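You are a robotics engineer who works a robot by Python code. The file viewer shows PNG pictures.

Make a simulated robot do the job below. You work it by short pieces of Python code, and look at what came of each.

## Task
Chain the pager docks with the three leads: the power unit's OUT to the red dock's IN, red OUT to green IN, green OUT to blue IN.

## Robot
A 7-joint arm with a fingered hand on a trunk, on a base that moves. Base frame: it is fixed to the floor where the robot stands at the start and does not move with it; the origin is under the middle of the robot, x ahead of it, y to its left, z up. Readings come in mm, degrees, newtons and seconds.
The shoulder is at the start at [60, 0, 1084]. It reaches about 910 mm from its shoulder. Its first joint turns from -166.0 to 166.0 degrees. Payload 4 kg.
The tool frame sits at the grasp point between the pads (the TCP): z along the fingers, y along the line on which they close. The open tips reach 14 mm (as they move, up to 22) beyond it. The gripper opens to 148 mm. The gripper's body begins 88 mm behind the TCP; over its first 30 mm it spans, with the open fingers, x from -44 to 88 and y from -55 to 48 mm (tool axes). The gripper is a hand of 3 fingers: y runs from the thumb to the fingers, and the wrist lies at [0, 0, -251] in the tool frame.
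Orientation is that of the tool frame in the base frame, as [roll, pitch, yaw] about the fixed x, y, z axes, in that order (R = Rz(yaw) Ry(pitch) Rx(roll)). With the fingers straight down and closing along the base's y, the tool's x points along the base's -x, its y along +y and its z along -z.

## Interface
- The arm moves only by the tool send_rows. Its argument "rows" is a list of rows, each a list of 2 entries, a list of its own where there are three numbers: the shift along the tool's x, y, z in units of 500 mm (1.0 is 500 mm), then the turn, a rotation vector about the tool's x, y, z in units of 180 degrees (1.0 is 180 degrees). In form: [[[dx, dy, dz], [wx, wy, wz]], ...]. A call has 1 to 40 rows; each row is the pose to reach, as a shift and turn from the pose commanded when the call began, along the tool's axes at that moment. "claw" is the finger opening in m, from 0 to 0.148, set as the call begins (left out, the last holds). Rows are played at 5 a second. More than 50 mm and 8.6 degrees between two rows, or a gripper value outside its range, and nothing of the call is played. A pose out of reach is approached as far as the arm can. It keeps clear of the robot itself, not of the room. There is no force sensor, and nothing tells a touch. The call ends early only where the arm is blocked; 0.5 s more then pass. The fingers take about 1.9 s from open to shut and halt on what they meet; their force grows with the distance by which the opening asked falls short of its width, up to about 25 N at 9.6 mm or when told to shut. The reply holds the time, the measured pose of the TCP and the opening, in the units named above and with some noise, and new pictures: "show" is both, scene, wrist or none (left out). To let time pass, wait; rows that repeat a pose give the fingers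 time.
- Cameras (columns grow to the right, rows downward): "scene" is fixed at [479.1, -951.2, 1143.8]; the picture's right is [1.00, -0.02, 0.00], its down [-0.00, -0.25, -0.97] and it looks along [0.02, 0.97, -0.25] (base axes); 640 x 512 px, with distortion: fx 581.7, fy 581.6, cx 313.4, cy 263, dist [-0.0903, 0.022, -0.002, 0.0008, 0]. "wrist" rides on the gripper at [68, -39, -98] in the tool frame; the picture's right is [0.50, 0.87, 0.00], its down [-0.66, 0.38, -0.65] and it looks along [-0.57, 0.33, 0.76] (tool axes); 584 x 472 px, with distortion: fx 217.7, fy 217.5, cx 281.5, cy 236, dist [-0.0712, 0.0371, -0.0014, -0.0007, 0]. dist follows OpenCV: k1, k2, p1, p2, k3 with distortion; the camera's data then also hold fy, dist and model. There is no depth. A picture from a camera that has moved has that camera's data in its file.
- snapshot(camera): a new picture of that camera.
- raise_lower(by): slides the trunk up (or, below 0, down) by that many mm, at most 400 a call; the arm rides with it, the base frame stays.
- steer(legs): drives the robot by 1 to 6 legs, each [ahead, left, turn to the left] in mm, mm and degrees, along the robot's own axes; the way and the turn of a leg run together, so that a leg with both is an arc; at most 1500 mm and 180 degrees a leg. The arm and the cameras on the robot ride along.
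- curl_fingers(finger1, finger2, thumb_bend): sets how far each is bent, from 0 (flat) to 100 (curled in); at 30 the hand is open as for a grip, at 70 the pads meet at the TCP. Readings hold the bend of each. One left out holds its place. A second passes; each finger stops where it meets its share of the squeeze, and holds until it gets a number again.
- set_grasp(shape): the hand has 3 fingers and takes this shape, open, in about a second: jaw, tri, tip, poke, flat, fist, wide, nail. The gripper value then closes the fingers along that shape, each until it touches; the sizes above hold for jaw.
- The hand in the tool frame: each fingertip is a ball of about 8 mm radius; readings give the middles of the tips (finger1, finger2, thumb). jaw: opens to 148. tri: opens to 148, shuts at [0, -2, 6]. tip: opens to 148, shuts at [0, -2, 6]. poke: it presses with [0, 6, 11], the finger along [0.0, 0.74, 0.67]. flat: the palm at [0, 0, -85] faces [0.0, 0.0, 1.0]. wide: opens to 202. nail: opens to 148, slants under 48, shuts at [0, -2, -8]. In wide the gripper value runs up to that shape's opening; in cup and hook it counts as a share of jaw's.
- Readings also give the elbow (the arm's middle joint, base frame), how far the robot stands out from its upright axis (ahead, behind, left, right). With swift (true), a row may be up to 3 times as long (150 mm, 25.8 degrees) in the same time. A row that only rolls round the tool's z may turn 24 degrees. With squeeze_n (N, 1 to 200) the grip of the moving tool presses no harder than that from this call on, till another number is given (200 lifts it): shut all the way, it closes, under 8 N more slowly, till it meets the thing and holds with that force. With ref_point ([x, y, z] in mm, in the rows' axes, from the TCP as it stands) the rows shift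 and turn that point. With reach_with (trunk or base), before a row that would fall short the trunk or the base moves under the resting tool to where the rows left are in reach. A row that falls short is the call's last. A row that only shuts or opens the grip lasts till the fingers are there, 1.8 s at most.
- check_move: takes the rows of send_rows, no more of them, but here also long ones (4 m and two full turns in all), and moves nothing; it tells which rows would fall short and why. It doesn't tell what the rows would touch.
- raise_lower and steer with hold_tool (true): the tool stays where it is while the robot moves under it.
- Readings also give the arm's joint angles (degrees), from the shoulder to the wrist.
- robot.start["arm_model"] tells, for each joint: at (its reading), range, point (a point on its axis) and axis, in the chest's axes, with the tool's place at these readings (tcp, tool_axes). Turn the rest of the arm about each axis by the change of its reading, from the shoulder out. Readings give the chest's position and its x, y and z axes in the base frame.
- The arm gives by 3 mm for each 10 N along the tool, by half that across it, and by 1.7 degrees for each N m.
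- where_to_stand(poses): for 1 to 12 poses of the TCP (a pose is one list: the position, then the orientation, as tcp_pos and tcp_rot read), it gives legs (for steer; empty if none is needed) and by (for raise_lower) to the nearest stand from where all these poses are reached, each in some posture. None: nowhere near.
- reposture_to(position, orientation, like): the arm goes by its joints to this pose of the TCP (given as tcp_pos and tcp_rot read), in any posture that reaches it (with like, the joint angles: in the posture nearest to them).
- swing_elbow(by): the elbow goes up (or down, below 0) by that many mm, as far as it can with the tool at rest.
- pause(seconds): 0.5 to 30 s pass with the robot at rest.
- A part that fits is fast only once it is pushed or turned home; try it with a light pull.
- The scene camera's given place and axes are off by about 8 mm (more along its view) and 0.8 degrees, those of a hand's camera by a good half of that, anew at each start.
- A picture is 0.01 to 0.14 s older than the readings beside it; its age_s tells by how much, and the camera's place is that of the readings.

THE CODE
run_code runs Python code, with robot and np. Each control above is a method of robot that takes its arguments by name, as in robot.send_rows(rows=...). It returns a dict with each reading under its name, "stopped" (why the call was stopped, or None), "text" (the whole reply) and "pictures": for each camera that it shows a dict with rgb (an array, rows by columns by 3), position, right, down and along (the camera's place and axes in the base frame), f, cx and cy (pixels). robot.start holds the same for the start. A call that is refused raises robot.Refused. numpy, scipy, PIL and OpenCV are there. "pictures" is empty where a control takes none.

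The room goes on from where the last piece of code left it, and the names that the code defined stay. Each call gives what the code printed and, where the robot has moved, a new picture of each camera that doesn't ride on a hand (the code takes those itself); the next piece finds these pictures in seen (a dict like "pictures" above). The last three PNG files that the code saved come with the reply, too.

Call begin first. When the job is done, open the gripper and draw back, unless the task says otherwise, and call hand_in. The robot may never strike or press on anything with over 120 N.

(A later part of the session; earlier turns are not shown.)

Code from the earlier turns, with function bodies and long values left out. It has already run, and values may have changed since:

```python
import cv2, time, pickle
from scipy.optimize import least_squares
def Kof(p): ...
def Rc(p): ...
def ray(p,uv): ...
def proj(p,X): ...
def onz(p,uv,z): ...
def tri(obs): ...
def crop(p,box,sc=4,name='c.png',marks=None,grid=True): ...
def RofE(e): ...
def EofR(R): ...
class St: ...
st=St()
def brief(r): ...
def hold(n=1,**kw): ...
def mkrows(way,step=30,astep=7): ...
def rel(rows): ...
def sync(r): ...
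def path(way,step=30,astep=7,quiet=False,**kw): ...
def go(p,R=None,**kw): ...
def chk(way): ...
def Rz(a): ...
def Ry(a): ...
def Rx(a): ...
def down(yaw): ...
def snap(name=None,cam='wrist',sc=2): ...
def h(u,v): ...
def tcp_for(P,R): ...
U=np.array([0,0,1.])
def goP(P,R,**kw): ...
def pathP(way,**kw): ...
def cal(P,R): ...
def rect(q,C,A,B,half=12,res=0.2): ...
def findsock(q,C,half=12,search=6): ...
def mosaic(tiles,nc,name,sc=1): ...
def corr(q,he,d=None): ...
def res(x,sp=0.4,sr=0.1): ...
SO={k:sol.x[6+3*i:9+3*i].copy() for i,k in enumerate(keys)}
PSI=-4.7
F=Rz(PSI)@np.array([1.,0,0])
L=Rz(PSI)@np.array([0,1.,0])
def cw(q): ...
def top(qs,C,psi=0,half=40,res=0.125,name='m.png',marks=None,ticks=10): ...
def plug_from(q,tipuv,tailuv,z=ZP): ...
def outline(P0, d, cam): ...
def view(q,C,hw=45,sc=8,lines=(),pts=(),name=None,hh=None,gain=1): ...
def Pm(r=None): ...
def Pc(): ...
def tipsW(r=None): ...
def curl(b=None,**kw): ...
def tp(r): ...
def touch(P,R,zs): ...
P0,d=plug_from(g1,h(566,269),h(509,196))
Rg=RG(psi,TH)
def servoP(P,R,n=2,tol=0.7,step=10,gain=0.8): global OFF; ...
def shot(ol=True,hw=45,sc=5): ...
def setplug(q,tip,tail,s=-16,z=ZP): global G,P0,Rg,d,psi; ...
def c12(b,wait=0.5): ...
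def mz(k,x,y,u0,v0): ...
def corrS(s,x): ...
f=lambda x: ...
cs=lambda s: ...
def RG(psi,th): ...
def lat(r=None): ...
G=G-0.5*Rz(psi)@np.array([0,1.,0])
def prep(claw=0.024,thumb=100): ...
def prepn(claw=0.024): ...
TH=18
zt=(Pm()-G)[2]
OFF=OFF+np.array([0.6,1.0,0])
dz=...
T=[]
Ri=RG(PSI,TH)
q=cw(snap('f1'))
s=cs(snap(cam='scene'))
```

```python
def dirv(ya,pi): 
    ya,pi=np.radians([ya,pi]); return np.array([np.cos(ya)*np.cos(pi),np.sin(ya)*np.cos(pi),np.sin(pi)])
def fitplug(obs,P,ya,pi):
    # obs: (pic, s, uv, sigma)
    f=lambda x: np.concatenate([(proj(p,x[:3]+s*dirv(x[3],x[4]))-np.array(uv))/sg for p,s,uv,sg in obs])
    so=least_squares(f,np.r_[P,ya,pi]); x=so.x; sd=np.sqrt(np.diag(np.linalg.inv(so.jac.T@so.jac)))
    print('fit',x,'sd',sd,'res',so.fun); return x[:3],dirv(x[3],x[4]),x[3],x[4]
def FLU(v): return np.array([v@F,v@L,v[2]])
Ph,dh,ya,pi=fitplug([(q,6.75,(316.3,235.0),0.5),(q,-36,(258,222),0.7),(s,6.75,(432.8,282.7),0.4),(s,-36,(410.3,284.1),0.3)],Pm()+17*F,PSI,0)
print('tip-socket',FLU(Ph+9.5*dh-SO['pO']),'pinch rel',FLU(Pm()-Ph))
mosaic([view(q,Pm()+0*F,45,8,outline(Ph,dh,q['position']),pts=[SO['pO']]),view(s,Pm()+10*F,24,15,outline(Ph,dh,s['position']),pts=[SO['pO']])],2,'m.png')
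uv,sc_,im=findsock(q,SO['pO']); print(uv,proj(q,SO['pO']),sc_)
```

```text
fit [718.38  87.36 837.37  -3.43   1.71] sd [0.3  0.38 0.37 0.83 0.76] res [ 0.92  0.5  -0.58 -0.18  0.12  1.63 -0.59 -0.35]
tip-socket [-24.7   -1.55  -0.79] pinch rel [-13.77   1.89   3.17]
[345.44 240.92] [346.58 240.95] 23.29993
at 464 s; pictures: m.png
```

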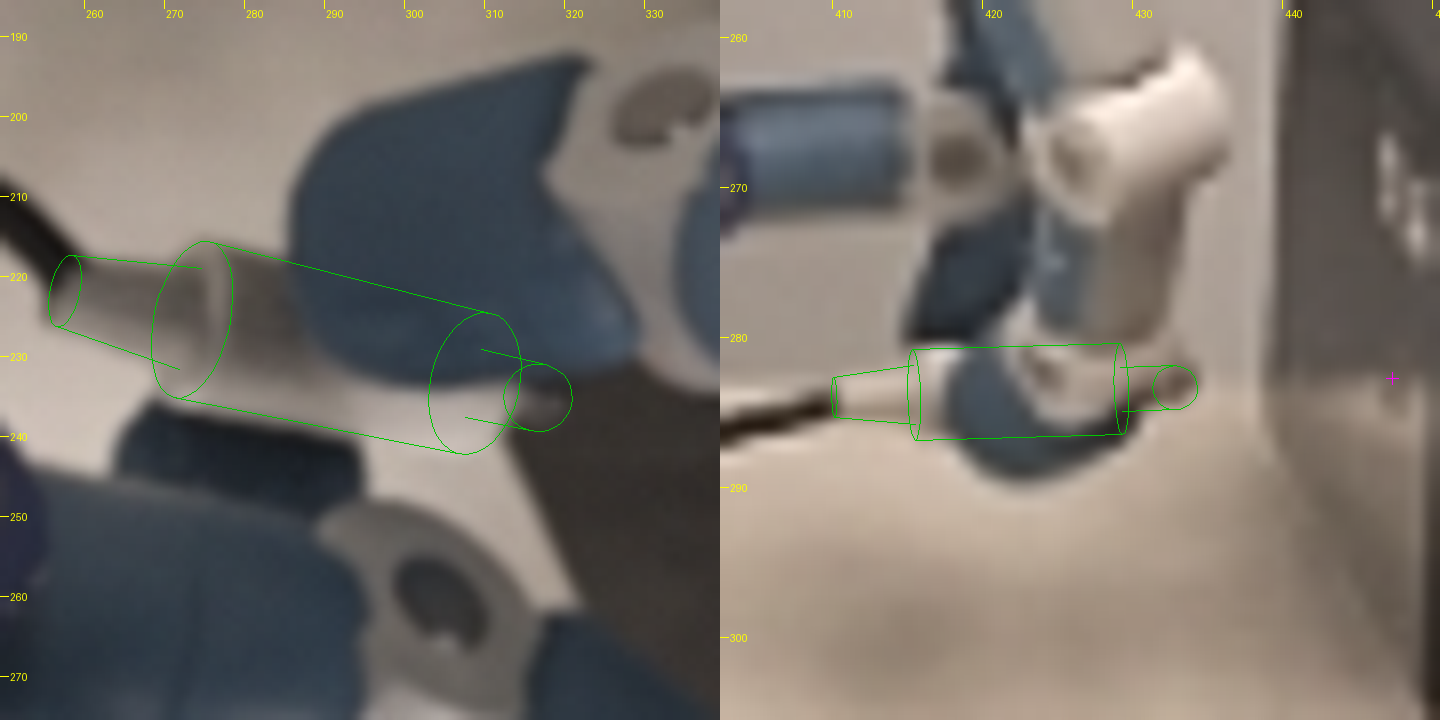

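```python
def tocam(q,P,d): return Rc(q).T@(P-q['position']),Rc(q).T@d
def fromcam(q,hp): return q['position']+Rc(q)@hp[0],Rc(q)@hp[1]
v=(q['position']-Ph)/np.linalg.norm(q['position']-Ph)
HP=tocam(q,Ph+1.0*v,dh)
def look(k,name='m.png',ret=False):
    global q,s
    q=cw(snap()); s=cs(snap(cam='scene')); P,dd=fromcam(q,HP); tip=P+9.5*dd
    uv,sc_,im=findsock(q,SO[k],search=3); o,r_=ray(q,uv); X=o+r_*((SO[k]-o)@F)/(r_@F)
    print('tip-sock',FLU(tip-SO[k]),'by image',FLU(tip-X),'score %.0f'%sc_,'yaw %.1f pitch %.1f'%(np.degrees(np.arctan2(dd[1],dd[0]))-PSI,np.degrees(np.arcsin(dd[2]))),lat())
    t=[view(q,P-6*dd,45,8,outline(P,dd,q['position']),pts=[SO[k]]),view(s,P,24,15,outline(P,dd,s['position']),pts=[SO[k]])]
    if ret: return t
    mosaic(t,2,name)
def nudge(f=0,l=0,u=0,step=4,**kw): return go(st.p+f*F+l*L+u*U,quiet=True,step=step,**kw)
nudge(12,1.0,0.2); hold(1); look('pO','c.png')
nudge(7); hold(1); look('pO')
```

```text
tip-sock [-11.56   0.2   -1.  ] by image [-11.56  -2.17  -0.66] score 21 yaw 1.3 pitch 1.6 half 11.8 lat -0.8 -1.2 z -6.1 -3.9
tip-sock [-5.81  0.64 -1.29] by image [-5.81  0.51 -0.83] score 14 yaw 1.3 pitch 1.7 half 11.8 lat -0.8 -1.2 z -6.1 -3.9
at 467 s; pictures: scene, c.png, m.png
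```

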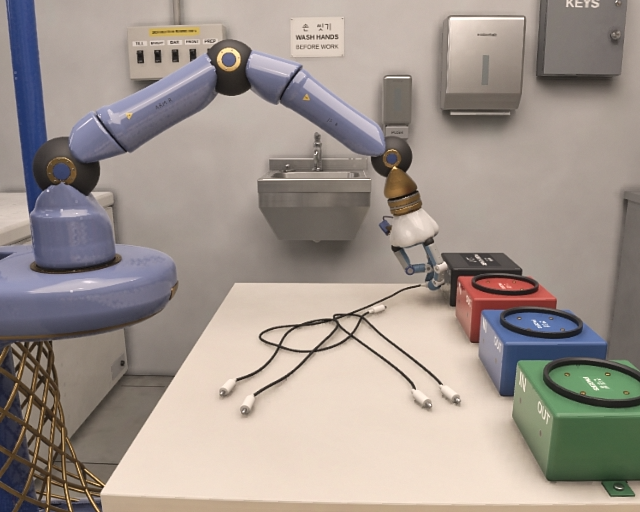

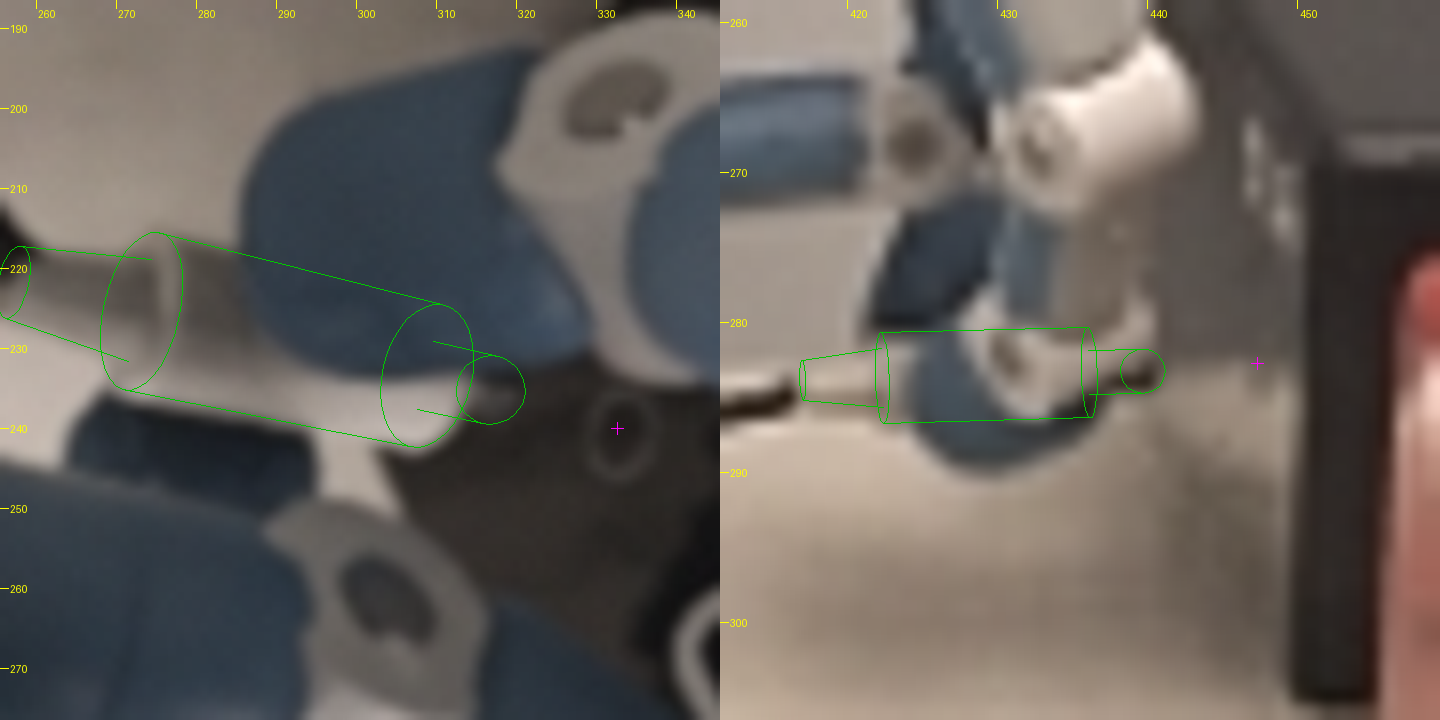

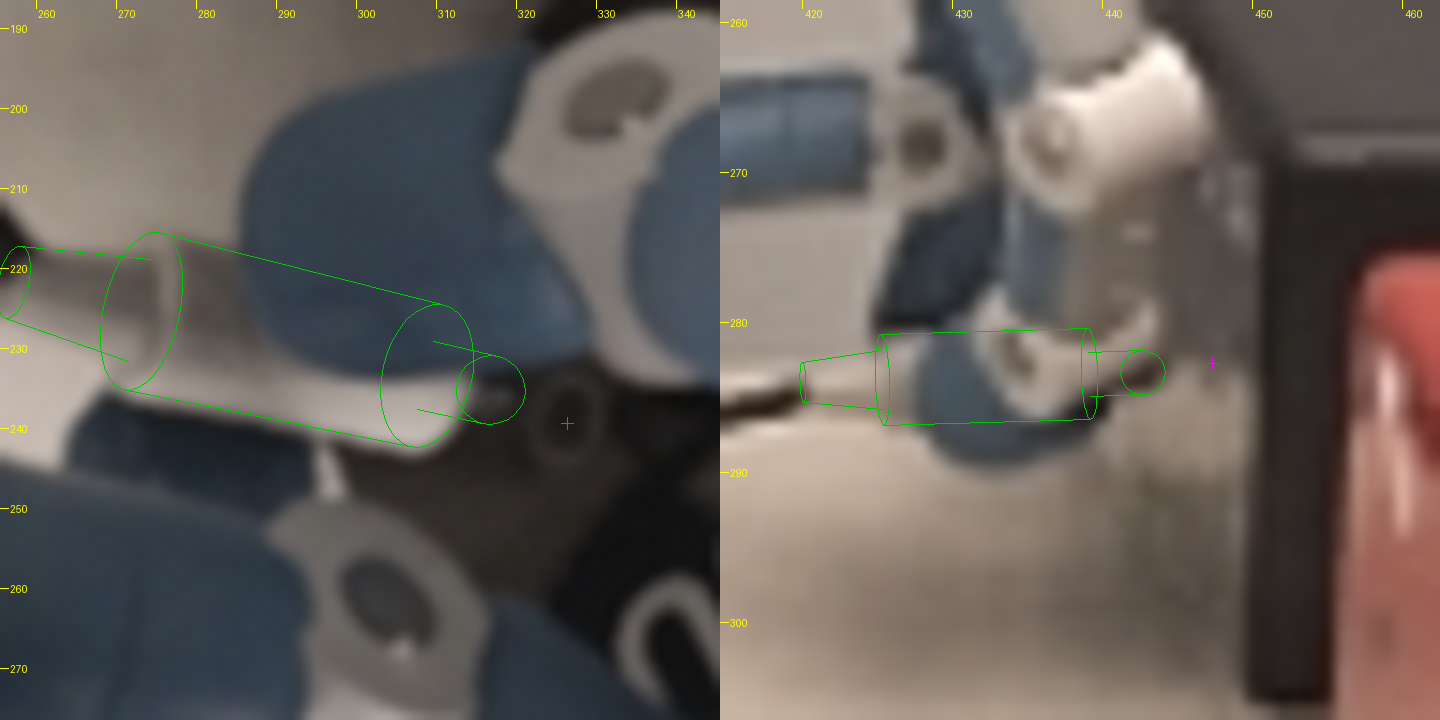

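```python
def shift(q0,q1,box=(254,212,290,238)):
    a=cv2.cvtColor(q0['rgb'],cv2.COLOR_RGB2GRAY).astype(np.float32);b=cv2.cvtColor(q1['rgb'],cv2.COLOR_RGB2GRAY).astype(np.float32)
    x0,y0,x1,y1=box;m=8
    r=cv2.matchTemplate(b[y0-m:y1+m,x0-m:x1+m],a[y0:y1,x0:x1],cv2.TM_CCOEFF_NORMED)
    i,j=np.unravel_index(r.argmax(),r.shape); i=min(max(i,1),2*m-1);j=min(max(j,1),2*m-1)
    dj=0.5*(r[i,j-1]-r[i,j+1])/(r[i,j-1]-2*r[i,j]+r[i,j+1]); di=0.5*(r[i-1,j]-r[i+1,j])/(r[i-1,j]-2*r[i,j]+r[i+1,j])
    return np.array([j+dj-m,i+di-m]),round(float(r.max()),2)
qref=q
nudge(2,-0.3,1.1); hold(1); TT=look('pO',ret=True)[:1]
for i in range(4):
    nudge(2); hold(1); TT+=look('pO',ret=True)[:1]; sh=shift(qref,q); print('   shift',sh)
    if np.linalg.norm(sh[0])>2: break
TT.append(view(s,SO['pO']-10*F,24,15))
mosaic(TT,3,'m.png',0.66)
```

```text
tip-sock [-4.04  0.11 -0.41] by image [-4.04 -0.24  0.75] score 14 yaw 1.3 pitch 1.7 half 11.8 lat -0.8 -1.2 z -6.1 -3.9
tip-sock [-1.28  0.08 -0.09] by image [-1.28 -0.67  0.17] score 15 yaw 1.4 pitch 1.6 half 11.8 lat -0.8 -1.2 z -6.1 -3.9
   shift (array([-0.04, -0.03]), 1.0)
tip-sock [ 0.44  1.3  -0.65] by image [ 0.44 -0.46 -0.63] score 18 yaw 1.4 pitch 1.6 half 11.8 lat -0.8 -1.2 z -6.1 -3.9
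   shift (array([ 0.78, -1.13]), 0.97)
tip-sock [ 3.56  1.64 -0.77] by image [ 3.56  4.64 -1.38] score 19 yaw 1.4 pitch 1.6 half 11.7 lat -1.1 -2.4 z -5.6 -4.8
   shift (array([-0.75, -1.37]), 0.97)
tip-sock [ 4.43  0.77 -0.81] by image [ 4.43 -1.82 -2.41] score 11 yaw 1.3 pitch 1.5 half 11.6 lat -1.5 -2.4 z -6.7 -4.8
   shift (array([-2.18, -2.04]), 0.95)
at 471 s; pictures: scene, m.png
```

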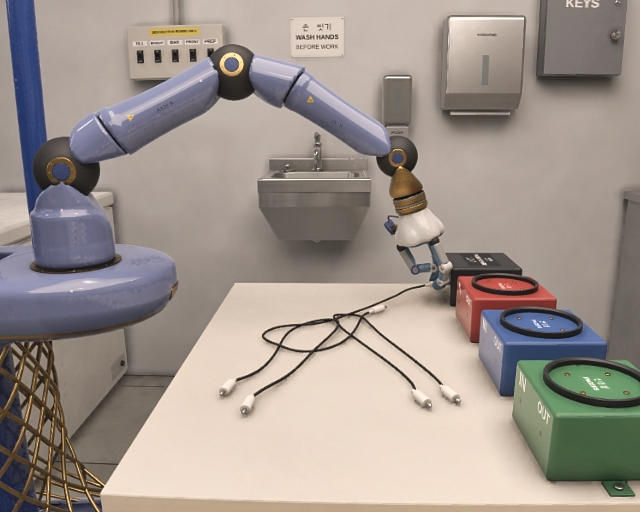

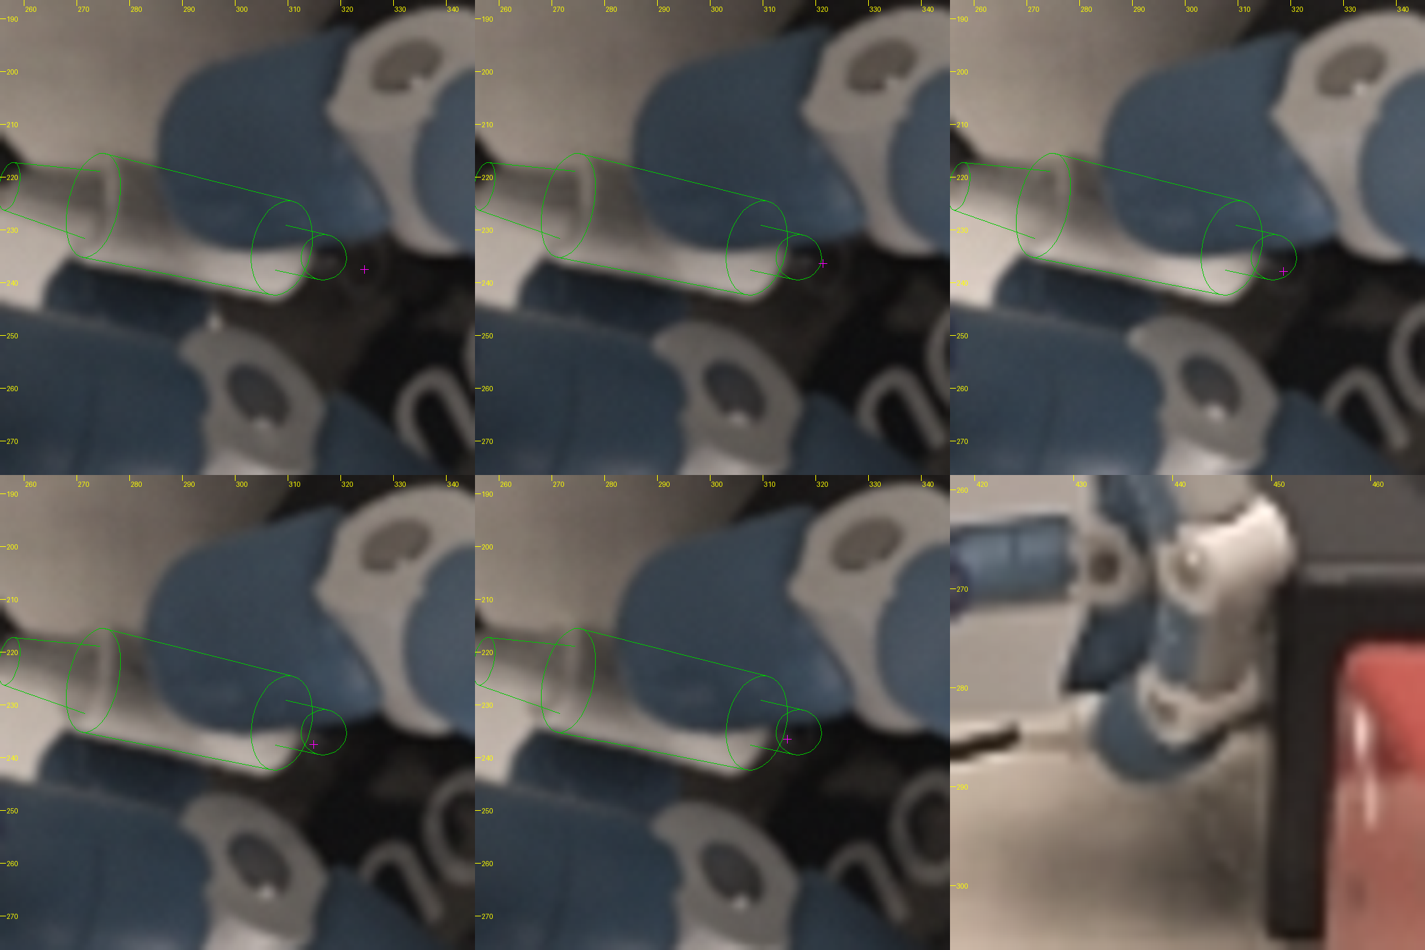

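```python
TT=[]
nudge(0,-1.0,0.8); hold(1); TT+=look('pO',ret=True); print('   shift',shift(qref,q))
for i in range(2):
    nudge(1.5); hold(1); TT+=look('pO',ret=True); sh=shift(qref,q); print('   shift',sh, FLU(Pm()-Pc()))
mosaic([TT[i] for i in (0,2,4,1,3,5)],3,'m.png',0.66)
```

```text
tip-sock [3.61 0.79 0.54] by image [3.61 3.39 0.1 ] score 13 yaw 1.4 pitch 1.6 half 11.8 lat -2.2 -2.4 z -6.8 -4.8
   shift (array([-2.58, -1.14]), 0.97)
tip-sock [6.2  0.82 2.72] by image [6.2  3.22 0.52] score 9 yaw 1.4 pitch 1.7 half 11.8 lat -2.2 -2.4 z -6.8 -4.8
   shift (array([-5.26, -2.05]), 0.94) [-2.11 -1.11 -0.04]
tip-sock [8.04 0.6  0.98] by image [8.04 3.6  0.82] score 5 yaw 1.3 pitch 1.6 half 11.8 lat -2.2 -2.4 z -6.8 -4.8
   shift (array([-11.54,  -3.5 ]), 0.91) [-1.01 -1.1  -0.44]
at 474 s; pictures: scene, m.png
```

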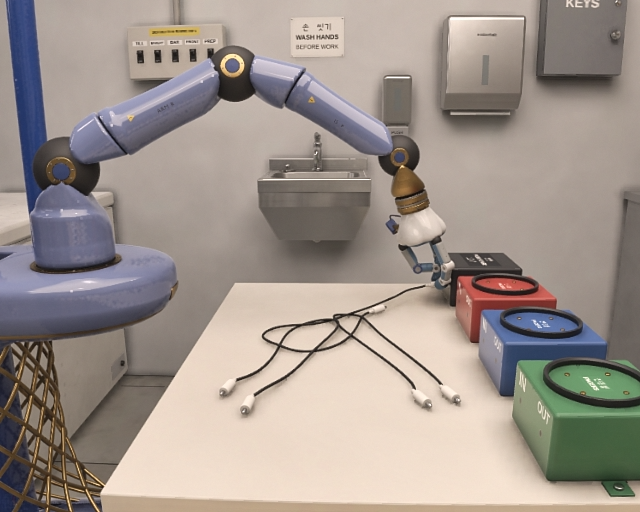

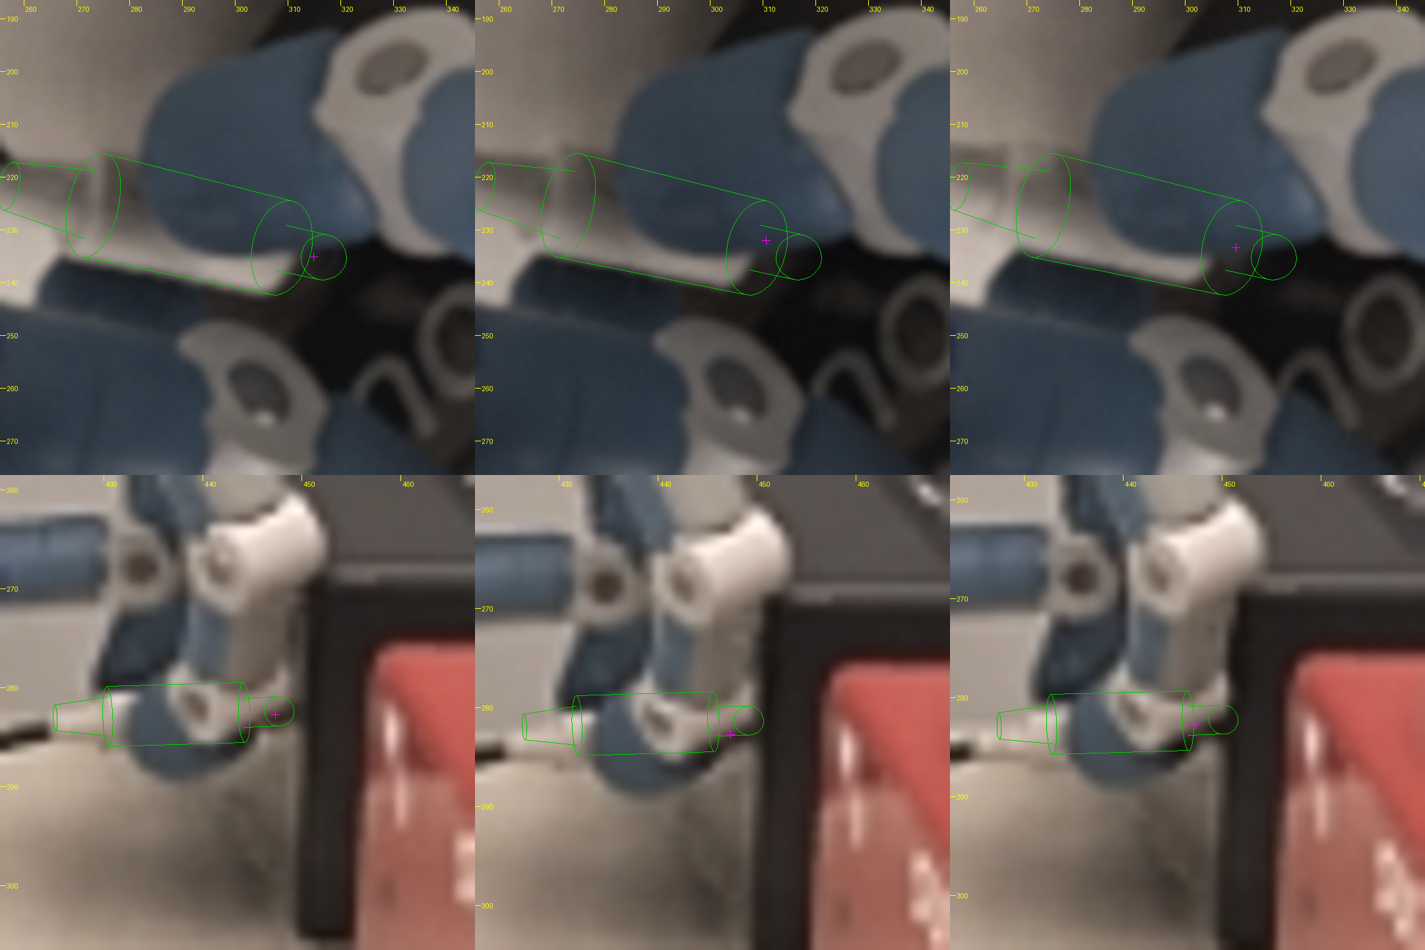

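```python
T=[]
nudge(-8,step=2); print(lat()); shot(False)
nudge(-34,0,-10,step=3); print(lat()); shot(False)
P=Pc(); goP((P[0],P[1],810.5),st.R,step=3); print(lat()); shot(False)
c12(64); c12(58)
nudge(0,0,30); shot(False)
mosaic(T,4,'m.png',0.75)
def RG(psi,th): return Rz(psi)@Ry(-th)@down(90)
PT=np.array([0,5.,6.])
nudge(-80,0,70,step=25); hold(1,squeeze_n=200)
curl(finger1=50,finger2=50); curl(thumb_bend=0); robot.pause(seconds=2); c12(62)
r=robot.steer(legs=[[5,90,0]]); sync(r)
r=robot.reposture_to(position=[600,110,930],orientation=list(map(float,EofR(RG(0,20)))),like=[-20,50,-40,95,55,40,140]); brief(r); sync(r)
goP((670,90,840),RG(0,20)); hold(1)
q=cw(snap('f1'))
```

```text
half 11.4 lat -0.9 -1.3 z -5.8 -3.5
half 11.4 lat -0.9 -1.3 z -5.8 -3.5
at [689.6, 91.4, 805.0] [162.2, -0.1, 85.3] err [-1.86 -0.47  0.07] 0.22 gap 28.4 J [-13.3, 52.9, -16.4, 82.2, 20.4, 29.8, -6.2]
half 11.4 lat -0.9 -1.3 z -5.8 -3.5
c 64 [68.0, 68.0, 100.0] [[14.3, 7.4, 1.7], [-14.2, 6.9, 1.1]] [809.24 809.71]
c 58 [57.0, 59.0, 100.0] [[27.8, 18.0, 2.0], [-28.3, 14.6, 0.0]] [809.28 810.04]
curl [51.0, 50.0, 100.0] [[38.1, 22.2, 5.6], [-38.9, 21.9, 4.5], [0.0, 30.2, -39.6]] 44.0
curl [51.0, 50.0, 60.0] [[38.6, 21.3, 4.6], [-38.9, 21.9, 4.5], [0.4, -46.9, 12.5]] 64.4
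c 62 [62.0, 62.0, 1.0] [[19.7, 10.6, 5.7], [-19.4, 11.8, 5.5]] [903.77 904.26]
t 497.0 pos [599.2, 108.7, 930.0] rot [-159.8, 0.1, -90.1] gap 111.0 stop None J [-34.9, 36.7, -55.1, 106.3, 53.9, 41.3, 132.3]
at [671.8, 91.6, 846.7] [-160.3, 0.1, -90.0] err [-0.85  1.6  -0.65] 0.32 gap 111.0 J [-21.9, 53.1, -45.1, 90.1, 61.5, 41.1, 130.5]
at 499 s; pictures: scene, m.png, f1.png
```

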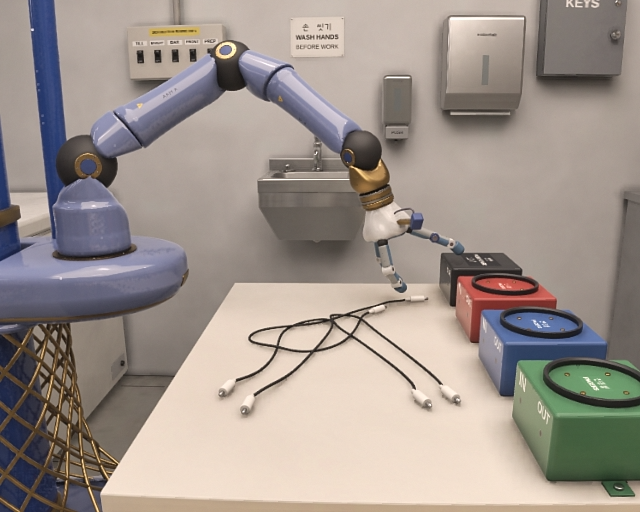

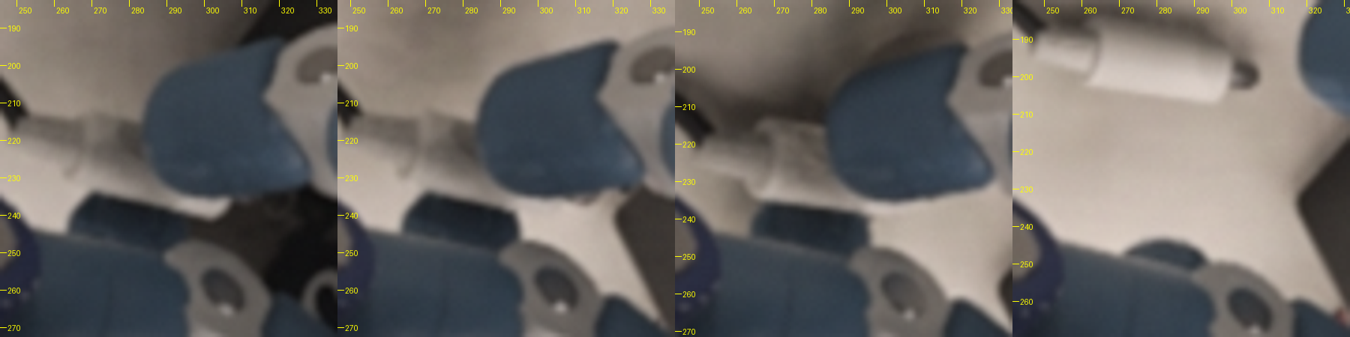

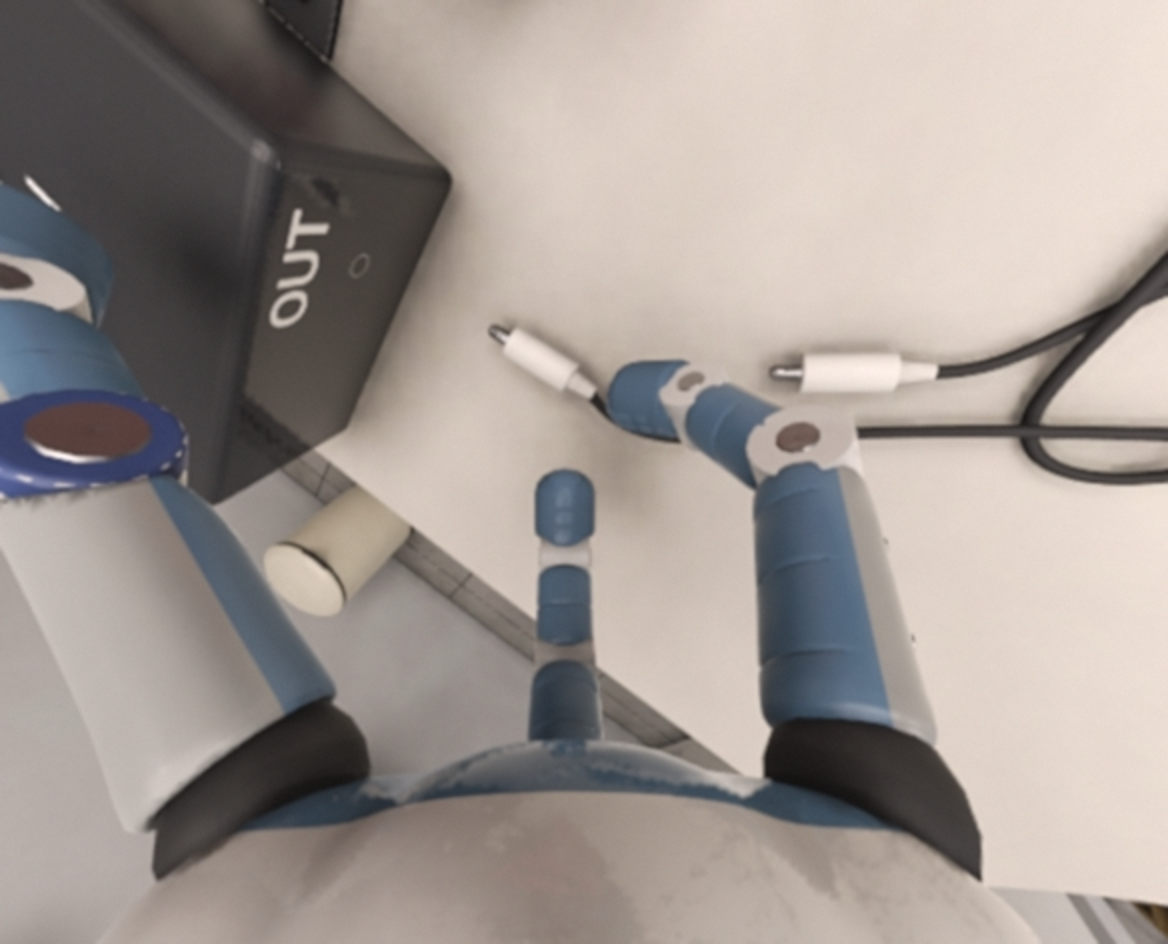

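```python
qP=q; TH=12
goP((660,90,905),RG(0,20))
c12(56,0); curl(thumb_bend=100); robot.pause(seconds=2); c12(64)
setplug(qP,h(498,333),h(593,393),s=-30)
PT=np.array([0,5.5,6.]); OFF=np.zeros(3)
goP(G+45*U,Rg)
print(servoP(G+12*U,Rg,3),OFF); hold(1)
q=cw(snap('f1')); view(q,G+10*d,50,8,outline(P0,d,q['position']),name='c.png')
```

```text
at [662.3, 92.7, 912.2] [-160.2, 0.0, -89.9] err [-0.35  2.7  -0.15] 0.22 gap 111.0 J [-26.3, 47.2, -51.9, 91.1, 56.7, 47.1, 134.3]
c 56 [56.0, 56.0, 1.0] [[29.2, 17.1, 6.4], [-28.0, 16.4, 6.5]] [899.89 900.03]
curl [56.0, 56.0, 62.0] [[29.2, 17.1, 6.4], [-28.0, 16.4, 6.5], [-0.3, -19.8, 4.6]] 31.9
c 64 [64.0, 64.0, 100.0] [[16.8, 8.9, 5.8], [-15.8, 10.1, 6.0]] [903.23 902.63]
len 41.26086707745691
plug [706.9   93.09 806.4 ] 3.7
at [682.1, 91.8, 858.6] [-168.3, 0.0, -86.2] err [1.01 0.38 0.19] 0.32 gap 35.7 J [-20.0, 58.5, -48.6, 76.8, 53.7, 55.5, 137.9]
[ 0.38 -1.15 -1.39] [ 0.89 -1.41 -0.24]
at 509 s; pictures: scene, f1.png, c.png
```

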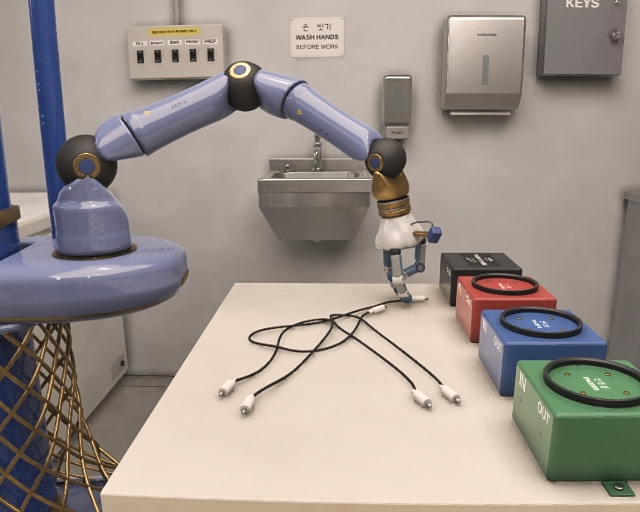

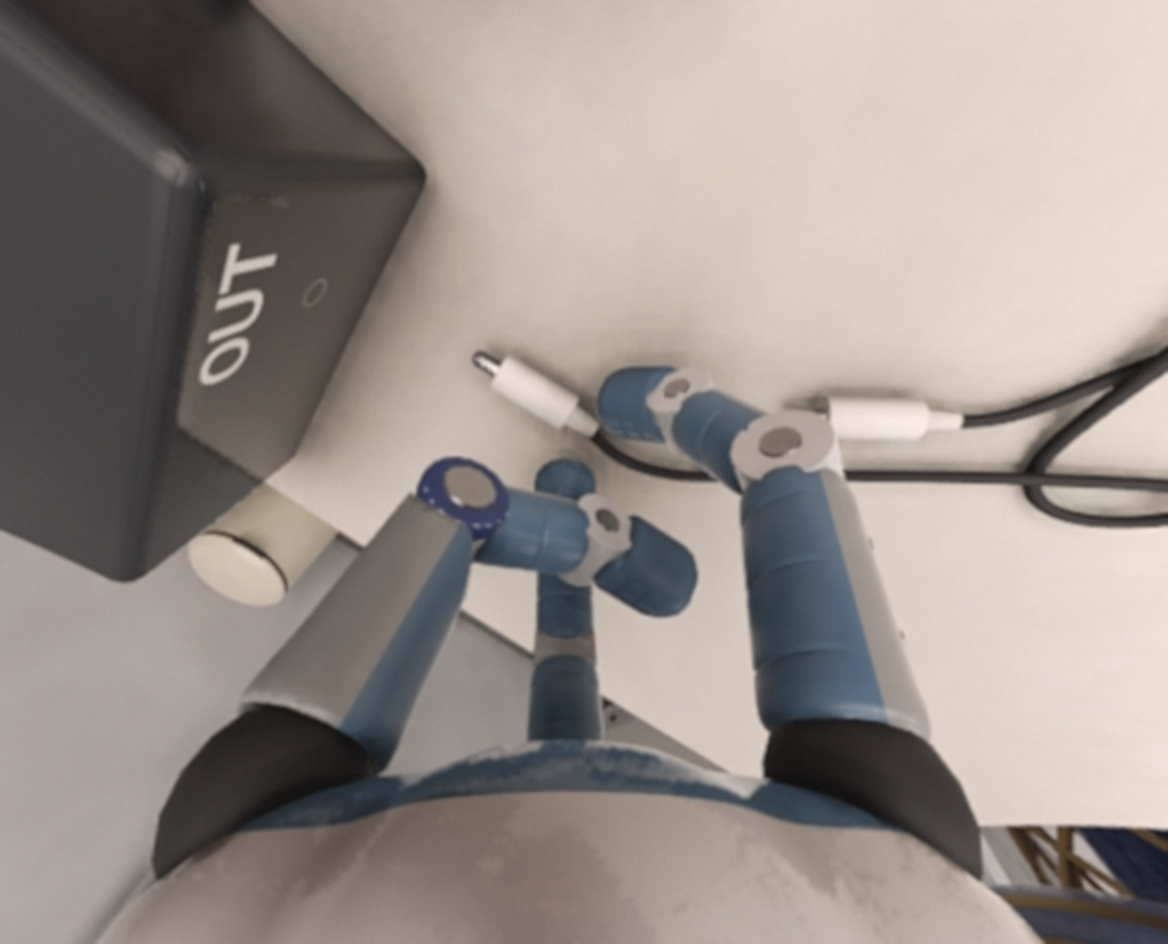

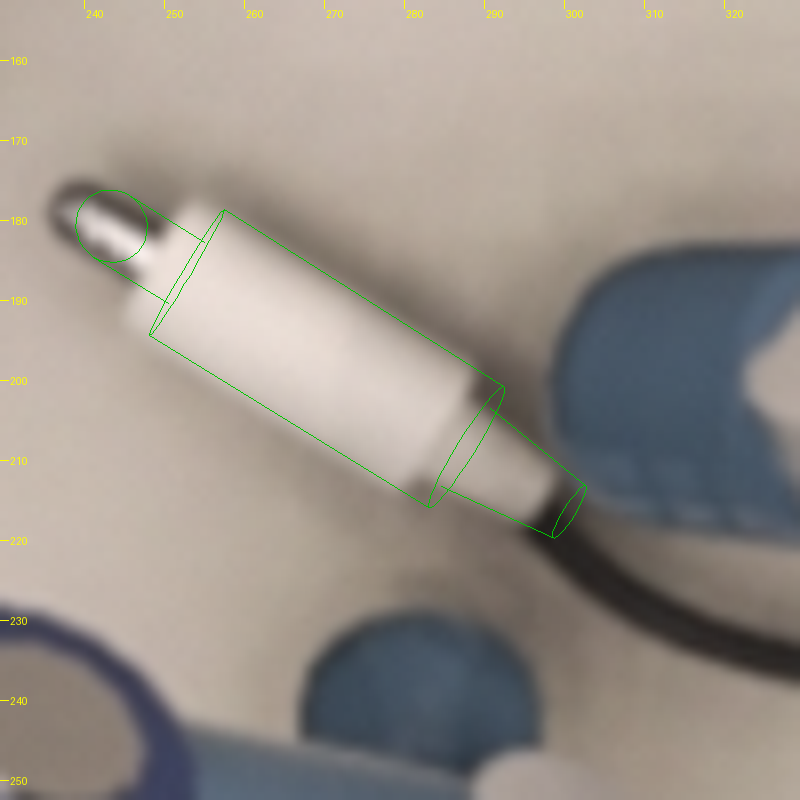

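```python
setplug(q,(239.9,179.3),(297.3,215.6),s=-30)
print(servoP(G+7*U,Rg,2),OFF)
c12(66)
goP(G+OFF+3.2*U,Rg,quiet=True,step=2); print(Pm()-G,tipsW()[:2,2])
hold(1,squeeze_n=12)
T=[]
def shot(ol=True,hw=45,sc=5):
    q=cw(snap()); T.append(view(q,Pm()-3.5*U+10*d,hw,sc,outline(P0,d,q['position']) if ol else ())); return q
shot()
for b in [68.5,70]:
    c12(b); print(lat(),Pm()-G); shot()
goP(G+OFF+6*U,Rg,quiet=True,step=2); shot(False)
c12(71.5); print(lat()); shot(False)
goP(G+OFF+16*U,Rg,quiet=True,step=3); print(lat()); shot(False)
s=cs(snap(cam='scene')); view(s,Pm()+10*F,25,14,pts=list(tipsW()[:2]),name='c.png')
mosaic(T,3,'m.png')
```

```text
len 42.96180993861028
plug [709.21  93.72 806.4 ] 3.3
[-0.11  0.94 -1.8 ] [ 0.1  -0.96 -0.65]
c 66 [66.0, 66.0, 100.0] [[12.9, 8.2, 6.5], [-13.1, 7.8, 6.3]] [810.38 810.62]
[-0.62 -0.26  3.41] [808.79 810.72]
c 68.5 [67.0, 70.0, 100.0] [[13.2, 3.6, 6.2], [-7.0, 3.9, 5.8]] [809.29 809.63]
half 10.1 lat -3.5 -0.1 z 6.2 5.8 [0.19 1.54 2.7 ]
c 70 [68.0, 70.0, 100.0] [[8.9, 3.8, 7.0], [-6.6, 4.3, 6.7]] [810.72 810.83]
half 7.8 lat -1.2 0.4 z 7.0 6.7 [-0.01 -0.09  4.9 ]
c 71.5 [71.0, 71.0, 100.0] [[6.4, 4.2, 5.0], [-6.3, 3.3, 5.0]] [813.05 813.23]
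half 6.3 lat 0.4 -0.3 z 5.0 5.0
half 6.2 lat -0.1 -0.3 z 4.9 5.0
at 523 s; pictures: scene, c.png, m.png
```

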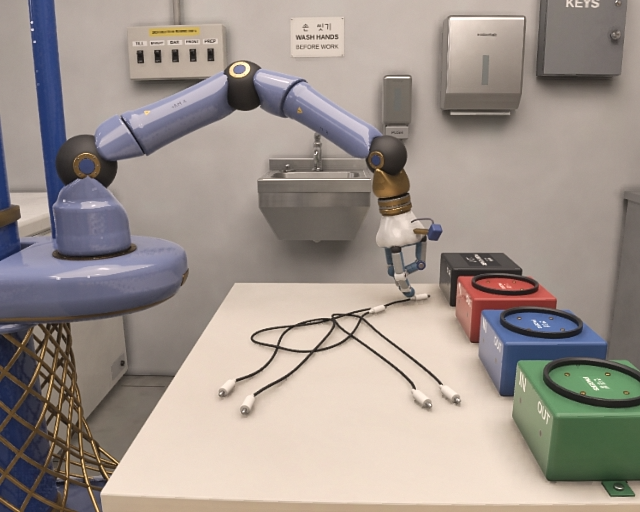

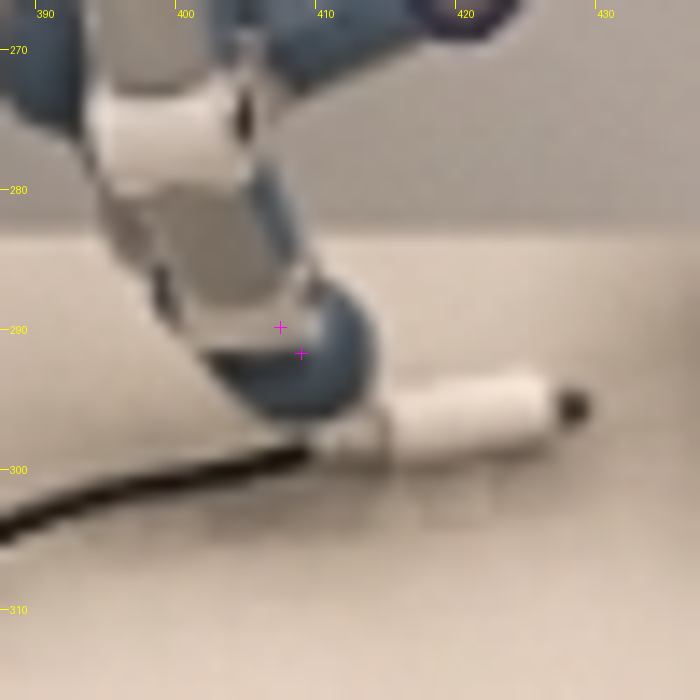

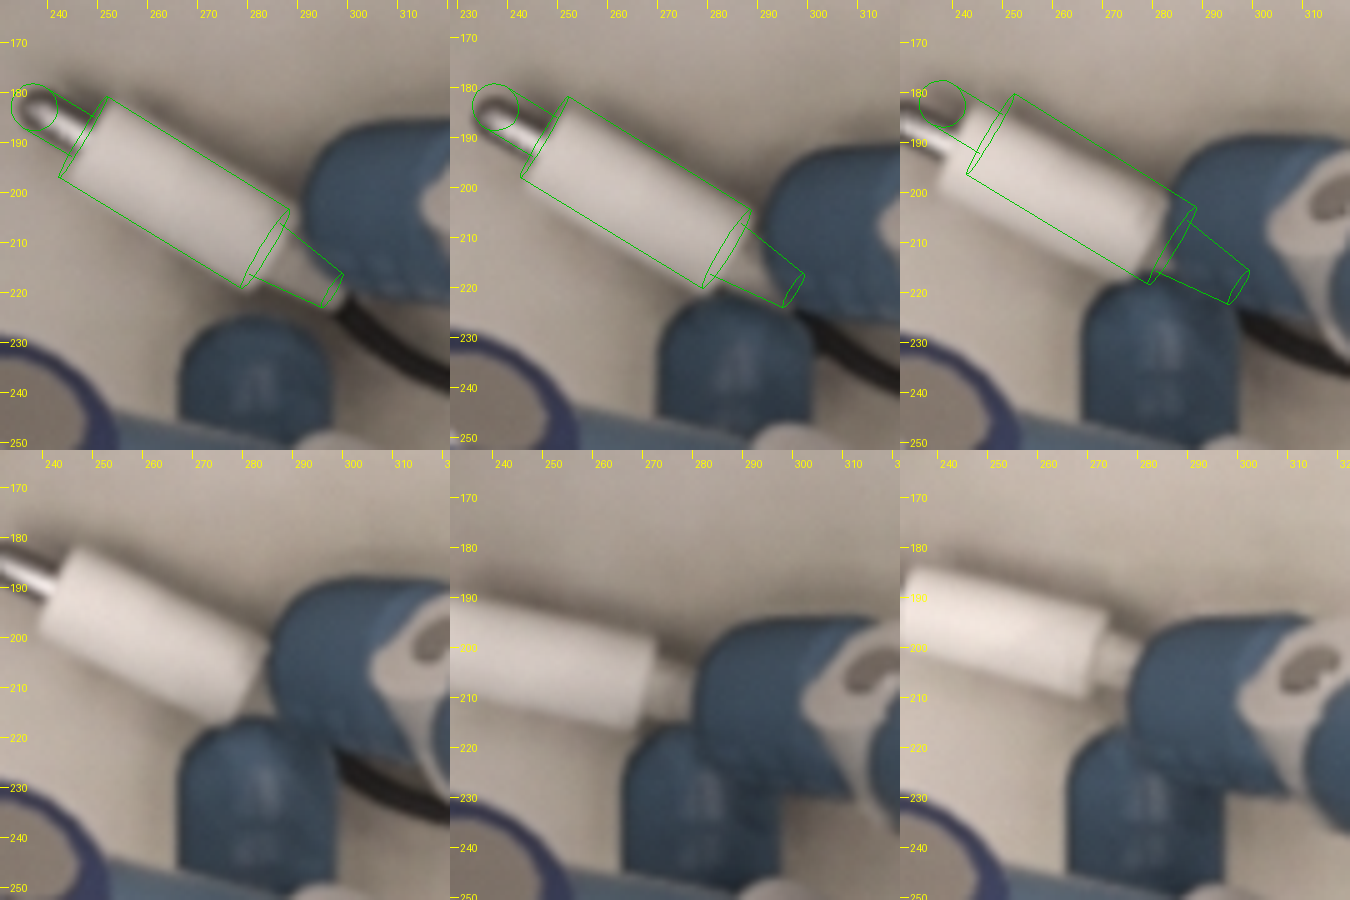

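```python
c12(63)
goP(G+OFF+20*U+12*d+3*L,RG(12,TH)); hold(1)
q=cw(snap('f1',sc=0)); view(q,G+22*d,50,8,name='c.png')
```

```text
c 63 [63.0, 63.0, 100.0] [[18.3, 9.9, 6.4], [-17.8, 10.0, 6.1]] [819.03 819.3 ]
at [695.8, 97.5, 832.7] [-168.4, -0.2, -77.9] err [ 0.18  1.92 -0.07] 0.46 gap 35.7 J [-16.6, 61.8, -44.6, 71.9, 53.5, 55.1, 131.2]
at 526 s; pictures: scene, c.png
```

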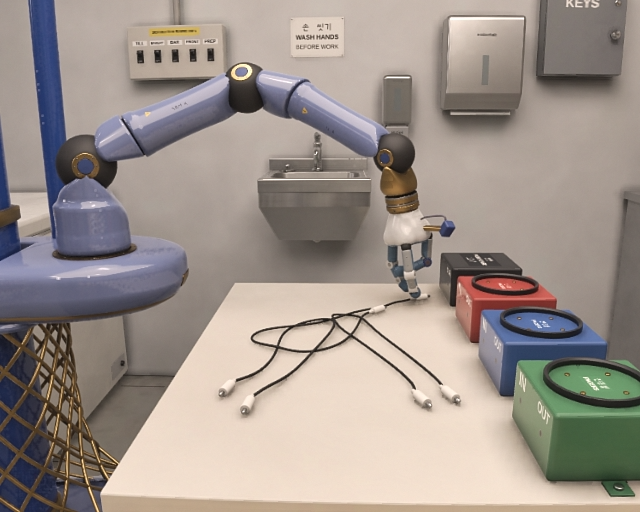

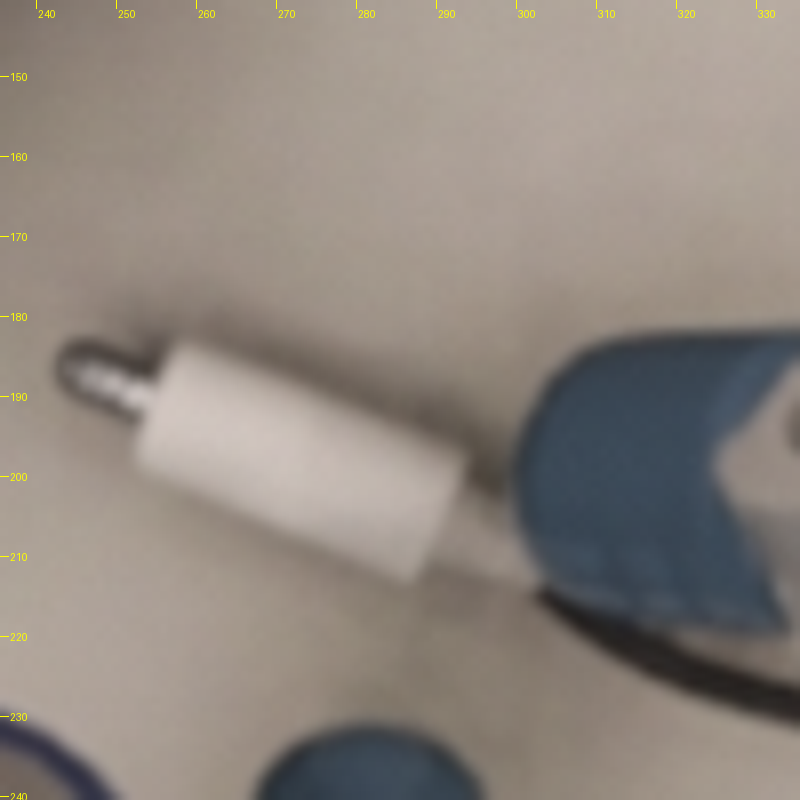

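```python
setplug(q,(246.6,187.3),(290.7,205.2),s=-18)
print(servoP(G+12*U,Rg,2),OFF)
c12(65); print(servoP(G+6.5*U,Rg,2),OFF)
goP(G+OFF+3.0*U,Rg,quiet=True,step=2); print(Pm()-G,tipsW()[:2,2])
T=[];shot()
for b in [67.5,69.5]:
    c12(b); print(lat(),Pm()-G); shot()
goP(G+OFF+6.5*U,Rg,quiet=True,step=2); shot(False)
c12(71.5); print(lat()); shot(False)
goP(G+OFF+16*U,Rg,quiet=True,step=3); print(lat()); shot(False)
s=cs(snap(cam='scene')); view(s,Pm()+10*F,25,14,pts=list(tipsW()[:2]),name='c.png')
mosaic(T,3,'m.png')
```

```text
len 32.15002163904362
plug [715.3  108.19 806.4 ] 22.9
[1.74 0.2  0.21] [ 0.87 -1.44  0.71]
c 65 [65.0, 65.0, 100.0] [[14.4, 8.3, 6.0], [-15.6, 7.7, 6.0]] [818.09 818.32]
[ 0.46 -0.78 -1.81] [-0.12 -1.76 -0.66]
[-0.04 -1.18  2.89] [808.67 808.9 ]
c 67.5 [66.0, 67.0, 100.0] [[12.0, 7.7, 5.7], [-11.8, 5.0, 7.0]] [811.21 810.54]
half 11.9 lat 0.7 -1.6 z 5.7 7.0 [-0.34 -1.19  4.99]
c 69.5 [67.0, 68.0, 100.0] [[12.0, 3.7, 7.8], [-11.3, 3.8, 6.2]] [810.49 812.07]
half 11.7 lat -2.8 -2.4 z 7.8 6.2 [ 0.35 -1.09  5.5 ]
c 71.5 [67.0, 68.0, 100.0] [[12.1, 3.8, 8.2], [-8.9, 6.3, 7.0]] [810.85 811.59]
half 10.5 lat -2.8 1.0 z 8.2 7.0
half 8.7 lat -2.2 4.2 z 8.3 6.2
at 539 s; pictures: scene, c.png, m.png
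```

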